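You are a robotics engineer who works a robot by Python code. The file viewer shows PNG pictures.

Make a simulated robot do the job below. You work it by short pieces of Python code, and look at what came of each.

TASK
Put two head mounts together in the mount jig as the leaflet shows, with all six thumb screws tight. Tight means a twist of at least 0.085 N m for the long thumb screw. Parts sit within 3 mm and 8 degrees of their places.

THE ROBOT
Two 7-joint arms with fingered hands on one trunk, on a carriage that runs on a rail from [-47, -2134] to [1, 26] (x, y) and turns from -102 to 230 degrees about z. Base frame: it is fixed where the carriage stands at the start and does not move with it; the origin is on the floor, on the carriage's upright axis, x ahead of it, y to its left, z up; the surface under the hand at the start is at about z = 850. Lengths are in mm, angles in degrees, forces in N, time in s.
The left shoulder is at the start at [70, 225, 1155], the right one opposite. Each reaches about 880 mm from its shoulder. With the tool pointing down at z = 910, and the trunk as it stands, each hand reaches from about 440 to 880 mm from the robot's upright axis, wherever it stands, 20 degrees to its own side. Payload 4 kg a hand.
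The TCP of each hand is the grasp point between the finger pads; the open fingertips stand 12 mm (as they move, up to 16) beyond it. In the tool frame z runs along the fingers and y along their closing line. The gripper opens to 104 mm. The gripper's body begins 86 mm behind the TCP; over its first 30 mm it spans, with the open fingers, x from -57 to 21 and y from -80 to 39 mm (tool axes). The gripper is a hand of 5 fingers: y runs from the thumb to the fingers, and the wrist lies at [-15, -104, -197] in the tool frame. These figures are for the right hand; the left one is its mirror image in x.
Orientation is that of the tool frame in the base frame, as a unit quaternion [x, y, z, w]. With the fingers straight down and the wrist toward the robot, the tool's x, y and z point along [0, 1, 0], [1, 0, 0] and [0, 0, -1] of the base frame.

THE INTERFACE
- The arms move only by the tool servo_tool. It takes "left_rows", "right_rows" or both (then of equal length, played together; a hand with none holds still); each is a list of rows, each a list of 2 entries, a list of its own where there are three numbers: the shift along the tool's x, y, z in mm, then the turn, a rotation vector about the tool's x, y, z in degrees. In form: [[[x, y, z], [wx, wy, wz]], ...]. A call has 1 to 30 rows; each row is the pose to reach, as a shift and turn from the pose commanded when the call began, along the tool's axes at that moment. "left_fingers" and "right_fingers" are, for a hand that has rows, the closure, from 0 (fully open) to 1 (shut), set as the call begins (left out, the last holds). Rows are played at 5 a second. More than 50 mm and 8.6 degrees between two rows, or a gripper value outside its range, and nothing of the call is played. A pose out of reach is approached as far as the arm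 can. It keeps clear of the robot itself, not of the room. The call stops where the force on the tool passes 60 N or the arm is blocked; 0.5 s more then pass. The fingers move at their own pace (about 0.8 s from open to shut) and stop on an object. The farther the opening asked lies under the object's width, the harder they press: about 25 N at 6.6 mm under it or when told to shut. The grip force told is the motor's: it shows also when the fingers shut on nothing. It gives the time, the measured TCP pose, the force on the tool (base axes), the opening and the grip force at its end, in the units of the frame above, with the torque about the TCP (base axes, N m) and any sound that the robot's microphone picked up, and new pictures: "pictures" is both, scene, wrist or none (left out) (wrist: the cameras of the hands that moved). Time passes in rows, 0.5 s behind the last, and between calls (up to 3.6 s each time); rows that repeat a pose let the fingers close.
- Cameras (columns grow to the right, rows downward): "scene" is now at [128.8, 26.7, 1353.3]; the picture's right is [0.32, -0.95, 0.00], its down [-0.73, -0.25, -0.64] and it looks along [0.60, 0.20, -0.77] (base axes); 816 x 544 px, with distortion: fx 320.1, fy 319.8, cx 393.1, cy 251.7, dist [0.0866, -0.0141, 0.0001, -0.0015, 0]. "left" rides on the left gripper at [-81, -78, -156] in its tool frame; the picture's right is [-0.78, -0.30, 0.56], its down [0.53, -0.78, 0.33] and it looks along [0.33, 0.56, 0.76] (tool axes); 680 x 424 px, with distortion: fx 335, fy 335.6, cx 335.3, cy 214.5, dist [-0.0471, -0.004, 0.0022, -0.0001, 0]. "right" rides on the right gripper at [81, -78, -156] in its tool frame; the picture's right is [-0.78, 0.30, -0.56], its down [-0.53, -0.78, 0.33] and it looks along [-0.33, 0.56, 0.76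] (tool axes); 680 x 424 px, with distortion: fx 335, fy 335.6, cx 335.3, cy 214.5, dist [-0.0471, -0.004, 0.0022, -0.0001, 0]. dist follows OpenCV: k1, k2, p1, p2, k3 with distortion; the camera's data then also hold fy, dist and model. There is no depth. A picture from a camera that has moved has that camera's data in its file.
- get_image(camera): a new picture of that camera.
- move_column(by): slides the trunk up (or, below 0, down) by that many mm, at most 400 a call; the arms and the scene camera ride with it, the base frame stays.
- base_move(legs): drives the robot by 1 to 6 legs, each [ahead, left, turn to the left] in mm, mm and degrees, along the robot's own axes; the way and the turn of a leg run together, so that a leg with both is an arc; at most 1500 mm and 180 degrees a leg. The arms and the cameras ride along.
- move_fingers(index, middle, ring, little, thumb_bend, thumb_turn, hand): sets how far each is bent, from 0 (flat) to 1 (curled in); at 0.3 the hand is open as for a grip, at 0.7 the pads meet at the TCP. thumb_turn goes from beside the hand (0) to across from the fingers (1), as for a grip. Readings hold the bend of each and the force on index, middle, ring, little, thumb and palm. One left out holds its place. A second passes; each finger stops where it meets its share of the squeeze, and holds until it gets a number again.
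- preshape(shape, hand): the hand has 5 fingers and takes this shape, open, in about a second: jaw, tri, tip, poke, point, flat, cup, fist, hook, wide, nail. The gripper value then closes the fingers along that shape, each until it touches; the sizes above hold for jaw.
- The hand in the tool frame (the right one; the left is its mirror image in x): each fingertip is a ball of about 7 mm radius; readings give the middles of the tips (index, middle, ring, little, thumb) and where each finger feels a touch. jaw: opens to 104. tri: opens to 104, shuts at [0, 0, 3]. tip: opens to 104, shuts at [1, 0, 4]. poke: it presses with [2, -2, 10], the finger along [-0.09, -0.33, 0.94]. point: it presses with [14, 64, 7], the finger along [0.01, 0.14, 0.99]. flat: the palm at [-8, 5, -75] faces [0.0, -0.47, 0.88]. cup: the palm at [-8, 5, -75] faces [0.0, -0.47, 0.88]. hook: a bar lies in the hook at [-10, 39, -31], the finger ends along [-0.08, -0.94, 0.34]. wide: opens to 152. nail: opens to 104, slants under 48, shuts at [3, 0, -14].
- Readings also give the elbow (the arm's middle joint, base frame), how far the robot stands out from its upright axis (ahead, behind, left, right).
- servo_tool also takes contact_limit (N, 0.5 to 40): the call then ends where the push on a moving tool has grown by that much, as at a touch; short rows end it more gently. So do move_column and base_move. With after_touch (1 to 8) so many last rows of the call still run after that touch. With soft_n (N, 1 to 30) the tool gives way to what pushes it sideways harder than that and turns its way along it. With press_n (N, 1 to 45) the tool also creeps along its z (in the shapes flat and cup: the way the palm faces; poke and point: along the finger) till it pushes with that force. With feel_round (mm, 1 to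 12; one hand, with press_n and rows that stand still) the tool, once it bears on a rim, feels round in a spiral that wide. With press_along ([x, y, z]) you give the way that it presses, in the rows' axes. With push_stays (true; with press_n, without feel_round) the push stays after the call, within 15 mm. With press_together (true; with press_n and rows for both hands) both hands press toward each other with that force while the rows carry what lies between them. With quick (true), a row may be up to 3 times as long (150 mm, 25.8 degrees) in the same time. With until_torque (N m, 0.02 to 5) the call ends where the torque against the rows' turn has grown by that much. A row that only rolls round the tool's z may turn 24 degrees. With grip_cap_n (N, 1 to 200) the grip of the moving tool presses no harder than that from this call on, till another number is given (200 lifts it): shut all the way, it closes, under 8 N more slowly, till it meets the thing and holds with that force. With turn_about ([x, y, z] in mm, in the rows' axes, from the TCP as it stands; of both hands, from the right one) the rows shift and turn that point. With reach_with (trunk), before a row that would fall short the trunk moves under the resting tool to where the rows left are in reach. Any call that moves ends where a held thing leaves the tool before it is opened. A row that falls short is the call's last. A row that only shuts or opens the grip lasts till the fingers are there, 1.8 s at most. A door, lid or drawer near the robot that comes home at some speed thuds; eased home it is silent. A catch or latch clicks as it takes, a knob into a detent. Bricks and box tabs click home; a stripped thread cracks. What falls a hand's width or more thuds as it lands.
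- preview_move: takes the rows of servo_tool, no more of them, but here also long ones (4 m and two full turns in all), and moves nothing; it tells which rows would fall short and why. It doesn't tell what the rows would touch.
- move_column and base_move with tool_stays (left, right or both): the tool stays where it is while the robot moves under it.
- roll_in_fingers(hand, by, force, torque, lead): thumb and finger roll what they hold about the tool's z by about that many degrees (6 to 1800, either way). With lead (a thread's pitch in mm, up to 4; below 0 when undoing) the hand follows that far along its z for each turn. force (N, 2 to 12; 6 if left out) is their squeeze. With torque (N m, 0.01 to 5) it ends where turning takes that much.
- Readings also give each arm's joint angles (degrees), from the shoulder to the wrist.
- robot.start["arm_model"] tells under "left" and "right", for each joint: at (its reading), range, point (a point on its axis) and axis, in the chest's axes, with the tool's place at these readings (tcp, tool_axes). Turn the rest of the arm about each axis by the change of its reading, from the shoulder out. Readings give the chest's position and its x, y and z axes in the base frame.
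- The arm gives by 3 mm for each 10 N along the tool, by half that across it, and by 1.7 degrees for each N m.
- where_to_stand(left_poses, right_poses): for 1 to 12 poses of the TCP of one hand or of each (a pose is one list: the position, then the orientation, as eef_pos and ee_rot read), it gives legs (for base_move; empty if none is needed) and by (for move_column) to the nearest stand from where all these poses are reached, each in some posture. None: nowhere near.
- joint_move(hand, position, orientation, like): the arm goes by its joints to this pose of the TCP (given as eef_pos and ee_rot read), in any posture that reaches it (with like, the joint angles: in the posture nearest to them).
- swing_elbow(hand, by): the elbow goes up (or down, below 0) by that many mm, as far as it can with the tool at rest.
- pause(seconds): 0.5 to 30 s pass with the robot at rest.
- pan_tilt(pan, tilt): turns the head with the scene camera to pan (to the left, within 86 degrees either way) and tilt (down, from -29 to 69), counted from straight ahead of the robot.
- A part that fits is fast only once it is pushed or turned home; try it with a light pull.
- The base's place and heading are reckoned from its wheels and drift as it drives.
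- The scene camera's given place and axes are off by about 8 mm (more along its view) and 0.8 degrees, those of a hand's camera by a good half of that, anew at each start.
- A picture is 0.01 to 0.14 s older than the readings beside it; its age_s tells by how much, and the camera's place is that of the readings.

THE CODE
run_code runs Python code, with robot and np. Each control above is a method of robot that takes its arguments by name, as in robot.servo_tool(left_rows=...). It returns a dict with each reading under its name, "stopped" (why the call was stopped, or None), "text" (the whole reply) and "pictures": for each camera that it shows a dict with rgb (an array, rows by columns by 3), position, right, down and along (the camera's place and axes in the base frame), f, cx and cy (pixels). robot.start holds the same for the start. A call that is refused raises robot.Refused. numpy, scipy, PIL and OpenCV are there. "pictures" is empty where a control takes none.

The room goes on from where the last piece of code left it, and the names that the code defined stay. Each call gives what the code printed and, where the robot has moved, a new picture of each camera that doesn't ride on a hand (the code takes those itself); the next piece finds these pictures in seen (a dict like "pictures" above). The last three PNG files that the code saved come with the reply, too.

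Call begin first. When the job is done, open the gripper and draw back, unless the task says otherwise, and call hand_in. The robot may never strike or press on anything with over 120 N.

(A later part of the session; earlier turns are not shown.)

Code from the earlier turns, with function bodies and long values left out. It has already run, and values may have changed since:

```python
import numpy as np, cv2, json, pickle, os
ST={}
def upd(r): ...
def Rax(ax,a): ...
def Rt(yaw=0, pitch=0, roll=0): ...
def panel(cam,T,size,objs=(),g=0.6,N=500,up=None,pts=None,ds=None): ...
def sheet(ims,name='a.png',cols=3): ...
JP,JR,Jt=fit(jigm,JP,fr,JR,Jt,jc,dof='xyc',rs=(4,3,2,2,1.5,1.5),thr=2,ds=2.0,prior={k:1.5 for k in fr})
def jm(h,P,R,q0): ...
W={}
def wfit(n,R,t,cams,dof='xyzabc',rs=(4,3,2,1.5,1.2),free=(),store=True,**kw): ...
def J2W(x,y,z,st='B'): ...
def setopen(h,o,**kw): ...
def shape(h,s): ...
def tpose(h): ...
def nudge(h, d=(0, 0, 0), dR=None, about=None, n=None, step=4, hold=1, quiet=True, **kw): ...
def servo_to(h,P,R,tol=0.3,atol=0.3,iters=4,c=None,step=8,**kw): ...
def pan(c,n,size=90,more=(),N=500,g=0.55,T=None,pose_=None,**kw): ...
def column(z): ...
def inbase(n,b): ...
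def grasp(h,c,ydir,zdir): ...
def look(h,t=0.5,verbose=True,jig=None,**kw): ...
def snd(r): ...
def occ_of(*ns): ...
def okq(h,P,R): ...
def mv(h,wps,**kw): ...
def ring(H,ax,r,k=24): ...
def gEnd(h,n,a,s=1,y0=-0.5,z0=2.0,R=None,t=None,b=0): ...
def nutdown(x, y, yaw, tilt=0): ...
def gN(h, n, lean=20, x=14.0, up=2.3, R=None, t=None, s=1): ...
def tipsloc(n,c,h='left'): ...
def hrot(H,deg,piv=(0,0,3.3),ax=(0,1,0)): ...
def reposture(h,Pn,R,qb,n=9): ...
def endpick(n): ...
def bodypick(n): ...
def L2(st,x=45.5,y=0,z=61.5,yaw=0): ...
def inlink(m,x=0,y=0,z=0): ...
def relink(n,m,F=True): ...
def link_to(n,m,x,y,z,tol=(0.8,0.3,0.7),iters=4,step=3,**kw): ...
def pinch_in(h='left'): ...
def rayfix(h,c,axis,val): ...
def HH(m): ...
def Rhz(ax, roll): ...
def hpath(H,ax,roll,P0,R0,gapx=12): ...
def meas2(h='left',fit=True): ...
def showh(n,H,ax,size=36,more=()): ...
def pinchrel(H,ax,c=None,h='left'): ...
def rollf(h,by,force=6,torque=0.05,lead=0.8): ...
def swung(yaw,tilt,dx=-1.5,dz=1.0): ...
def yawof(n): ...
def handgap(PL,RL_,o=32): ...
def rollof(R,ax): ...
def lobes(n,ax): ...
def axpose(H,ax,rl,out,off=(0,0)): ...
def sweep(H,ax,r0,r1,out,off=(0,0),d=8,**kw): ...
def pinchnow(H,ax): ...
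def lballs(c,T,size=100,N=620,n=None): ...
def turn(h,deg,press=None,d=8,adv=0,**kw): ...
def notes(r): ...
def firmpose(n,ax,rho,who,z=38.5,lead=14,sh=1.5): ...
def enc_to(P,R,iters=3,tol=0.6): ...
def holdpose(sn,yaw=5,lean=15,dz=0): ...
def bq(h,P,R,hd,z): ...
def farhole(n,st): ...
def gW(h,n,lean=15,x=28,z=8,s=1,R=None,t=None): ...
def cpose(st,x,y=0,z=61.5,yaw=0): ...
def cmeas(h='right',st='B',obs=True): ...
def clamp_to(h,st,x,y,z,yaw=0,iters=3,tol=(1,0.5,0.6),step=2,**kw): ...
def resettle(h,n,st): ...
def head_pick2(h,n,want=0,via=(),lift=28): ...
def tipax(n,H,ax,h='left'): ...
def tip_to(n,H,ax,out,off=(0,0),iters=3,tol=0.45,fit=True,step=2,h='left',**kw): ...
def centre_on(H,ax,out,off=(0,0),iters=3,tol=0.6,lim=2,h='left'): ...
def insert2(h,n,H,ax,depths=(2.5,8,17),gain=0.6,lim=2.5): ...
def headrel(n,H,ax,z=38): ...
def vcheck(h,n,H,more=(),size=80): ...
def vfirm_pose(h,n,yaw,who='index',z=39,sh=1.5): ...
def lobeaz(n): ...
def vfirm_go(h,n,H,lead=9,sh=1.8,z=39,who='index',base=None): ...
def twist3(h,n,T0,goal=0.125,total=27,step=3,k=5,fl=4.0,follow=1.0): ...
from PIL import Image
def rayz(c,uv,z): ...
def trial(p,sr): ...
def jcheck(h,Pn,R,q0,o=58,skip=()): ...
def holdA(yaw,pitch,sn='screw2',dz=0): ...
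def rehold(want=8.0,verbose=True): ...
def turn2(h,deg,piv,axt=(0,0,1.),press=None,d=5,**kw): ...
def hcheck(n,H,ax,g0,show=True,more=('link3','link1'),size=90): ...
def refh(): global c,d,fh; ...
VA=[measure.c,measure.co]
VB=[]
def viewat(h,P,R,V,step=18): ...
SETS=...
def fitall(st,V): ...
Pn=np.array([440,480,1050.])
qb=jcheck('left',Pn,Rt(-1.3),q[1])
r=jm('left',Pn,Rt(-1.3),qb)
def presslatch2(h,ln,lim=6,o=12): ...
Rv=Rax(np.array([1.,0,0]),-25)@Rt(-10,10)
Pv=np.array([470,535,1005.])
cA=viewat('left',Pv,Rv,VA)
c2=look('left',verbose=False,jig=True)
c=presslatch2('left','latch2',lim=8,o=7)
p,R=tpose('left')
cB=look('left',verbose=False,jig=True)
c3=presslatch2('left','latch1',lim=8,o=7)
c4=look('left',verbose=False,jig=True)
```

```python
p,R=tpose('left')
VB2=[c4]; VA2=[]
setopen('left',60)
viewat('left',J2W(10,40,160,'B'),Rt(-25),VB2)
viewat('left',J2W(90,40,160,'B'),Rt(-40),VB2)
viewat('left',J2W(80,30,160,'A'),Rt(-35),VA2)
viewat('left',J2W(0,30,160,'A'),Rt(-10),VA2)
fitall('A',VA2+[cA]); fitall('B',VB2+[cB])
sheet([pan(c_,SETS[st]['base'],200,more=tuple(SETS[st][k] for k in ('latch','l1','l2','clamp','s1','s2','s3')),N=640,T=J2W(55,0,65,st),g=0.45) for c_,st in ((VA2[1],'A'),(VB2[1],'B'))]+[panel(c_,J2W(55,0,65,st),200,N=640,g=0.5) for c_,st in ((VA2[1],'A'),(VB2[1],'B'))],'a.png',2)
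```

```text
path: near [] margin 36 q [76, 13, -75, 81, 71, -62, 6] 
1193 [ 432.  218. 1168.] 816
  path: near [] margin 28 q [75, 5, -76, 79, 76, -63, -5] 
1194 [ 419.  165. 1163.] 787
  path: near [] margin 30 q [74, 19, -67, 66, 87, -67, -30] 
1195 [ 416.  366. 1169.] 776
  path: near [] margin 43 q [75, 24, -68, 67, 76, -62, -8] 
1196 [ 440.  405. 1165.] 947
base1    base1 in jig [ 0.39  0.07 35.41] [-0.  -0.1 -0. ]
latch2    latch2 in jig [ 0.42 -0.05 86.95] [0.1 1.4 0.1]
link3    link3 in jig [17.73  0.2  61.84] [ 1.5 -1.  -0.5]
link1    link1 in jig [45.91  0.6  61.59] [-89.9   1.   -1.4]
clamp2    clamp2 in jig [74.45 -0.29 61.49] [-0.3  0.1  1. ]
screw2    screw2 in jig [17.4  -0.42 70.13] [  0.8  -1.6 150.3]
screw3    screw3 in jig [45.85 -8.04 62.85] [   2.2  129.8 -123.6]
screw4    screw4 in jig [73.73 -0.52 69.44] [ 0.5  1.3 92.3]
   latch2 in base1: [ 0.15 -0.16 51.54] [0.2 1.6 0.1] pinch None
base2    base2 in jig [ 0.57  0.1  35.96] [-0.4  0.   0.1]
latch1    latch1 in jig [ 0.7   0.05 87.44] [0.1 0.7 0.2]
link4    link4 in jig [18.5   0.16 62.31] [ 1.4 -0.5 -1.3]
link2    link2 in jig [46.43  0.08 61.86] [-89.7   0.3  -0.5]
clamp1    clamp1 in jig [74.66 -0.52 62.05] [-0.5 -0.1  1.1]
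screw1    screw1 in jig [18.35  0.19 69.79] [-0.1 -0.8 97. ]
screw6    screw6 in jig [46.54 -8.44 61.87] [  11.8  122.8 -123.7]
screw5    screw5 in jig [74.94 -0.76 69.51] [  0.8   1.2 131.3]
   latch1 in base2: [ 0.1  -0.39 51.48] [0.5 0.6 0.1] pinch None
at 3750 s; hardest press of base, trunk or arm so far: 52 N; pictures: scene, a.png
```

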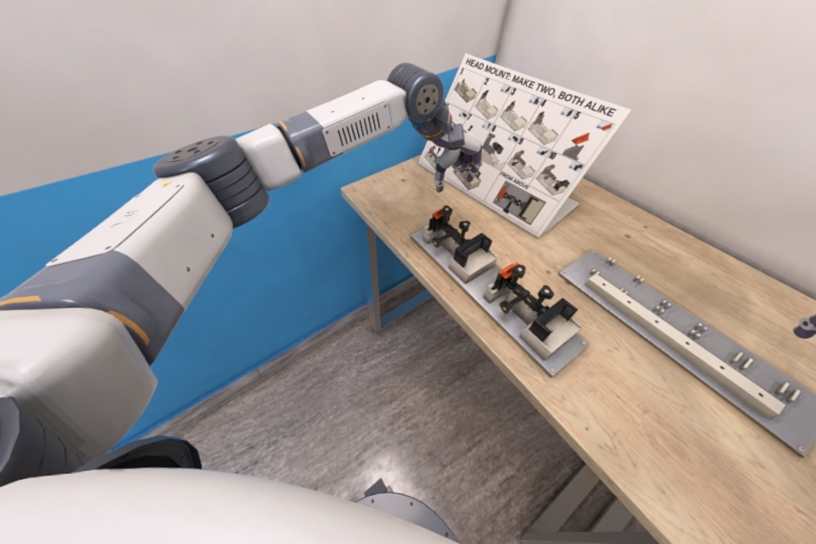

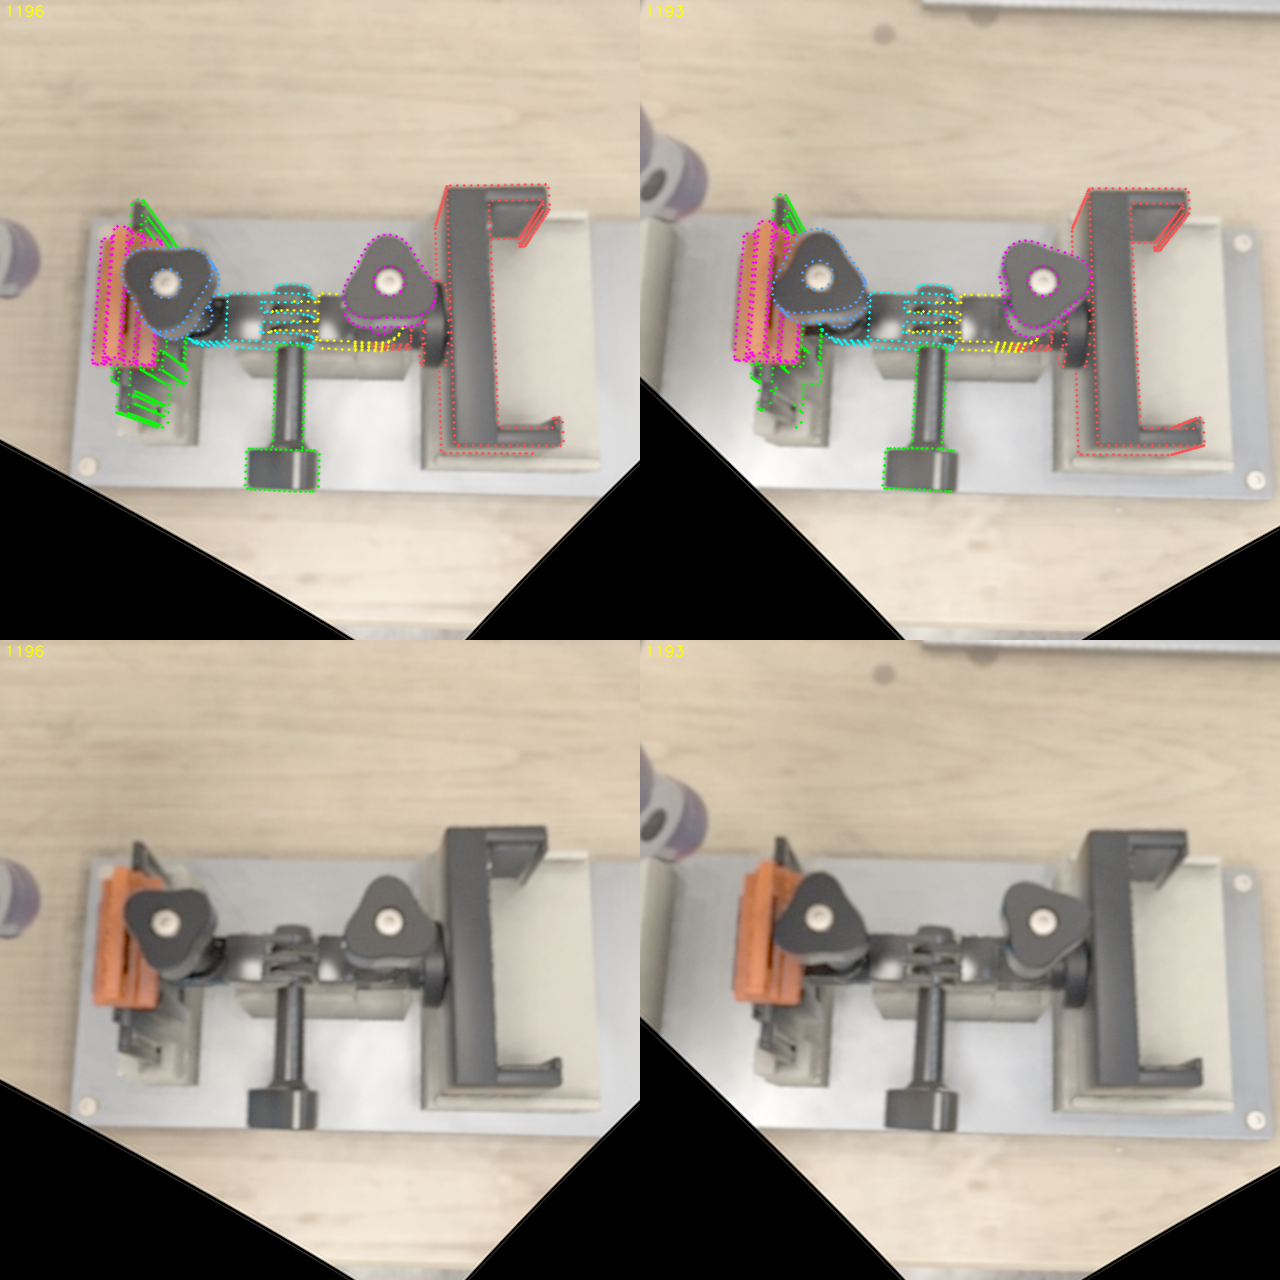

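```python
Vx=[]
cA2=viewat('left',Pv,Rv,Vx)
mv('left',[(np.array([470,430,1030.]),Rv)],step=15)
cB2=viewat('left',np.array([470,335,1020.]),Rv,Vx)
for st,pair in (('A',(cA,cA2)),('B',(cB,cB2))):
    S=SETS[st]; k0=W[S['latch']]
    for c_ in pair:
        wfit(S['latch'],*k0,[c_],rs=(2.5,2,1.5,1.2),psig=[0.3,0.3,1.5,1,1,1],occ=occ_of(S['s1']),verbose=False); inbase(S['latch'],S['base'])
    W[S['latch']]=k0
sheet([panel(c_,J2W(0,0,80,st),70,N=500,g=0.5) for c_,st in ((cA,'A'),(cA2,'A'),(cB,'B'),(cB2,'B'))],'a.png',2)
```

```text
path: near [] margin 49 q [62, 32, -47, 58, 100, -64, -27] 
1197 [ 356.  536. 1160.] 563
  path: near [] margin 55 q [59, 35, -51, 83, 91, -56, -5] 
  path: near [] margin 48 q [59, 34, -61, 96, 80, -48, 13] 
1198 [ 358.  338. 1174.] 503
latch2    latch2 in base1: [ 0.2  -0.18 51.45] [0.3 1.6 0.4] pinch None
latch2    latch2 in base1: [ 0.25 -0.19 51.53] [0.2 1.5 0.4] pinch None
latch1    latch1 in base2: [ 0.05 -0.35 51.71] [0.6 0.6 0.2] pinch None
latch1    latch1 in base2: [ 0.05 -0.36 51.47] [0.6 0.6 0.1] pinch None
at 3758 s; hardest press of base, trunk or arm so far: 52 N; pictures: scene, a.png
```

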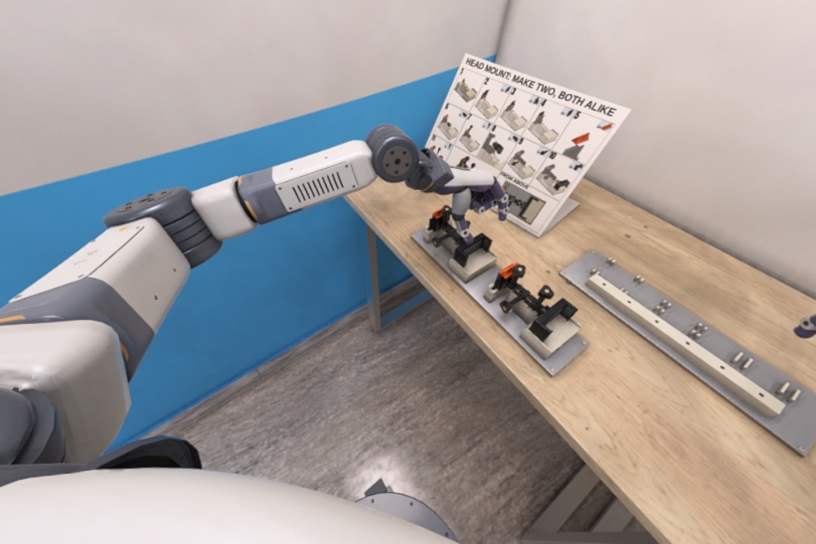

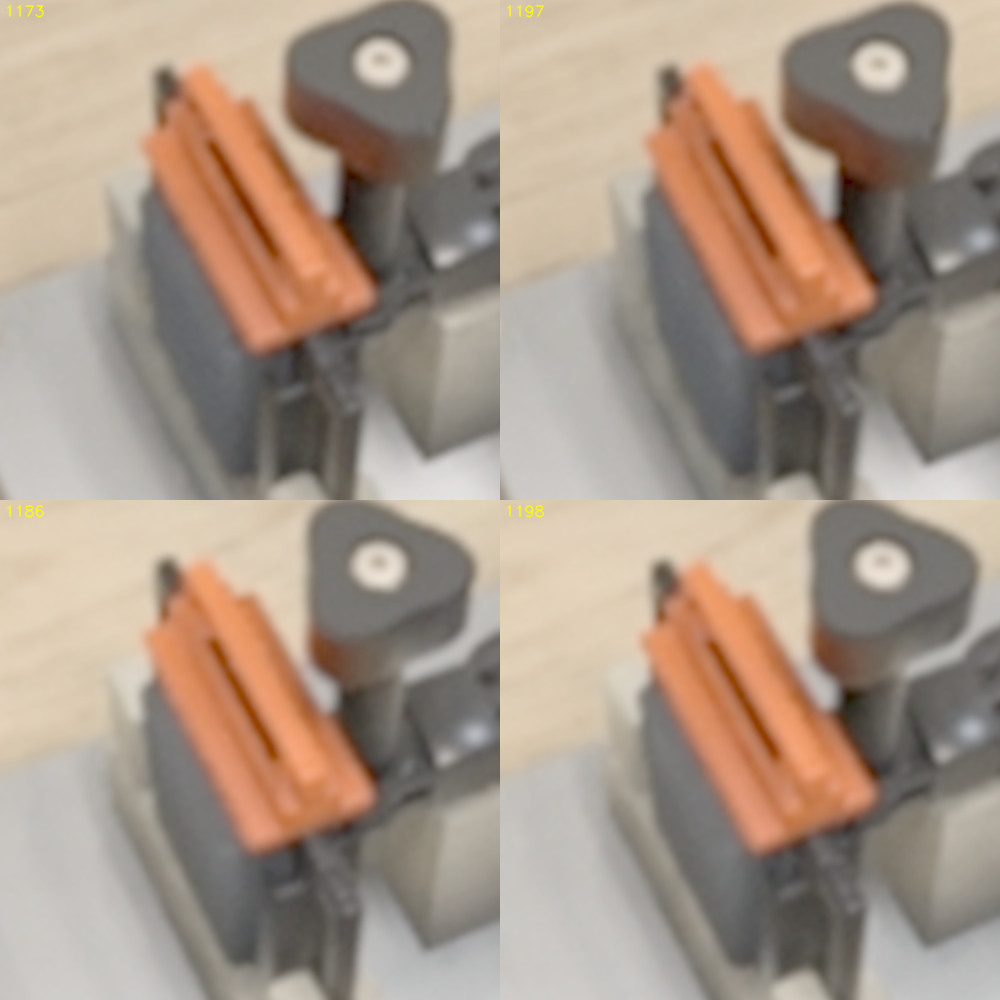

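```python
mv('left',[(np.array([430,450,1060.]),Rt(0,10))],step=18)
column(1330)
setopen('left',100); setopen('right',100)
print(ST['left_eef_pos'],ST['right_eef_pos'],ST['left_opening'],ST['right_opening'],ST['left_finger forces'],ST['right_finger forces'])
r=robot.pan_tilt(pan=-45,tilt=45); upd(r); im1=r['pictures']['scene']['rgb']
r=robot.pan_tilt(pan=-8,tilt=52); upd(r); im2=r['pictures']['scene']['rgb']
Image.fromarray(np.concatenate([im1,robot.start['pictures']['scene']['rgb']],0)).save('a.png')
r=robot.pause(seconds=3); print([l for l in r['text'].split('\n') if 'heard' in l or 'hardest' in l])
```

```text
path: near [] margin 40 q [71, 45, -66, 104, 63, -59, 22] 
column [-0.2, 0.0, 1330.5] None
[429.0, 449.2, 1148.4] [578.2, -60.3, 1141.6] 95.4 98.5 [0.0, 0.0, 0.0, 0.0, 0.0, 0.1] [0.0, 0.1, 0.0, 0.0, 0.1, 0.1]
['hardest press of base, trunk or arm so far: 52 N']
at 3775 s; hardest press of base, trunk or arm so far: 52 N; pictures: scene, a.png
```

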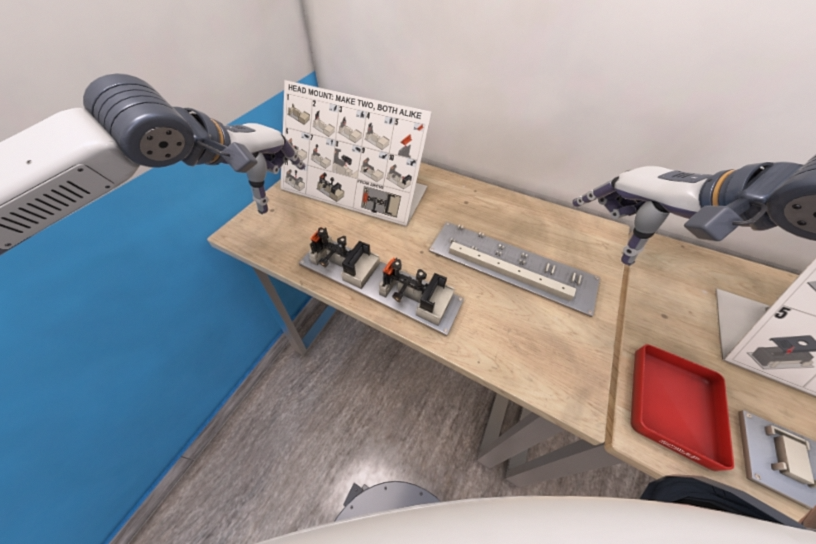

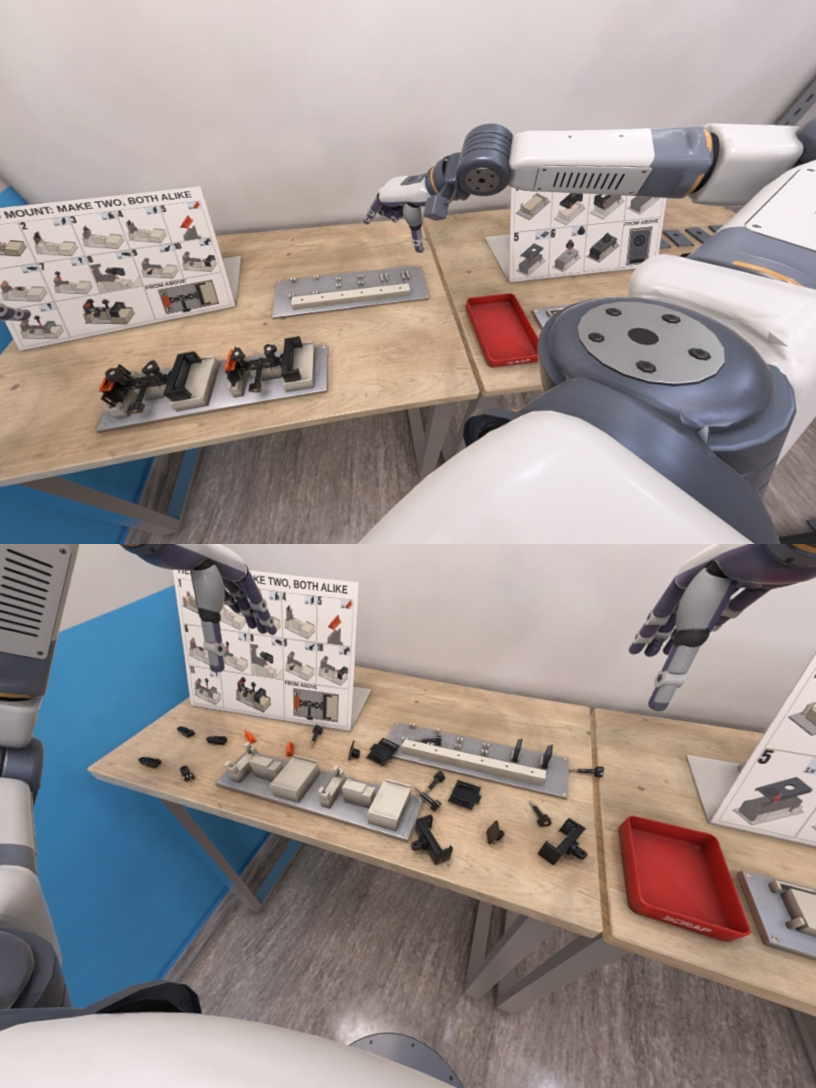

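Request:
hand_in()

```text
Handed in.
```

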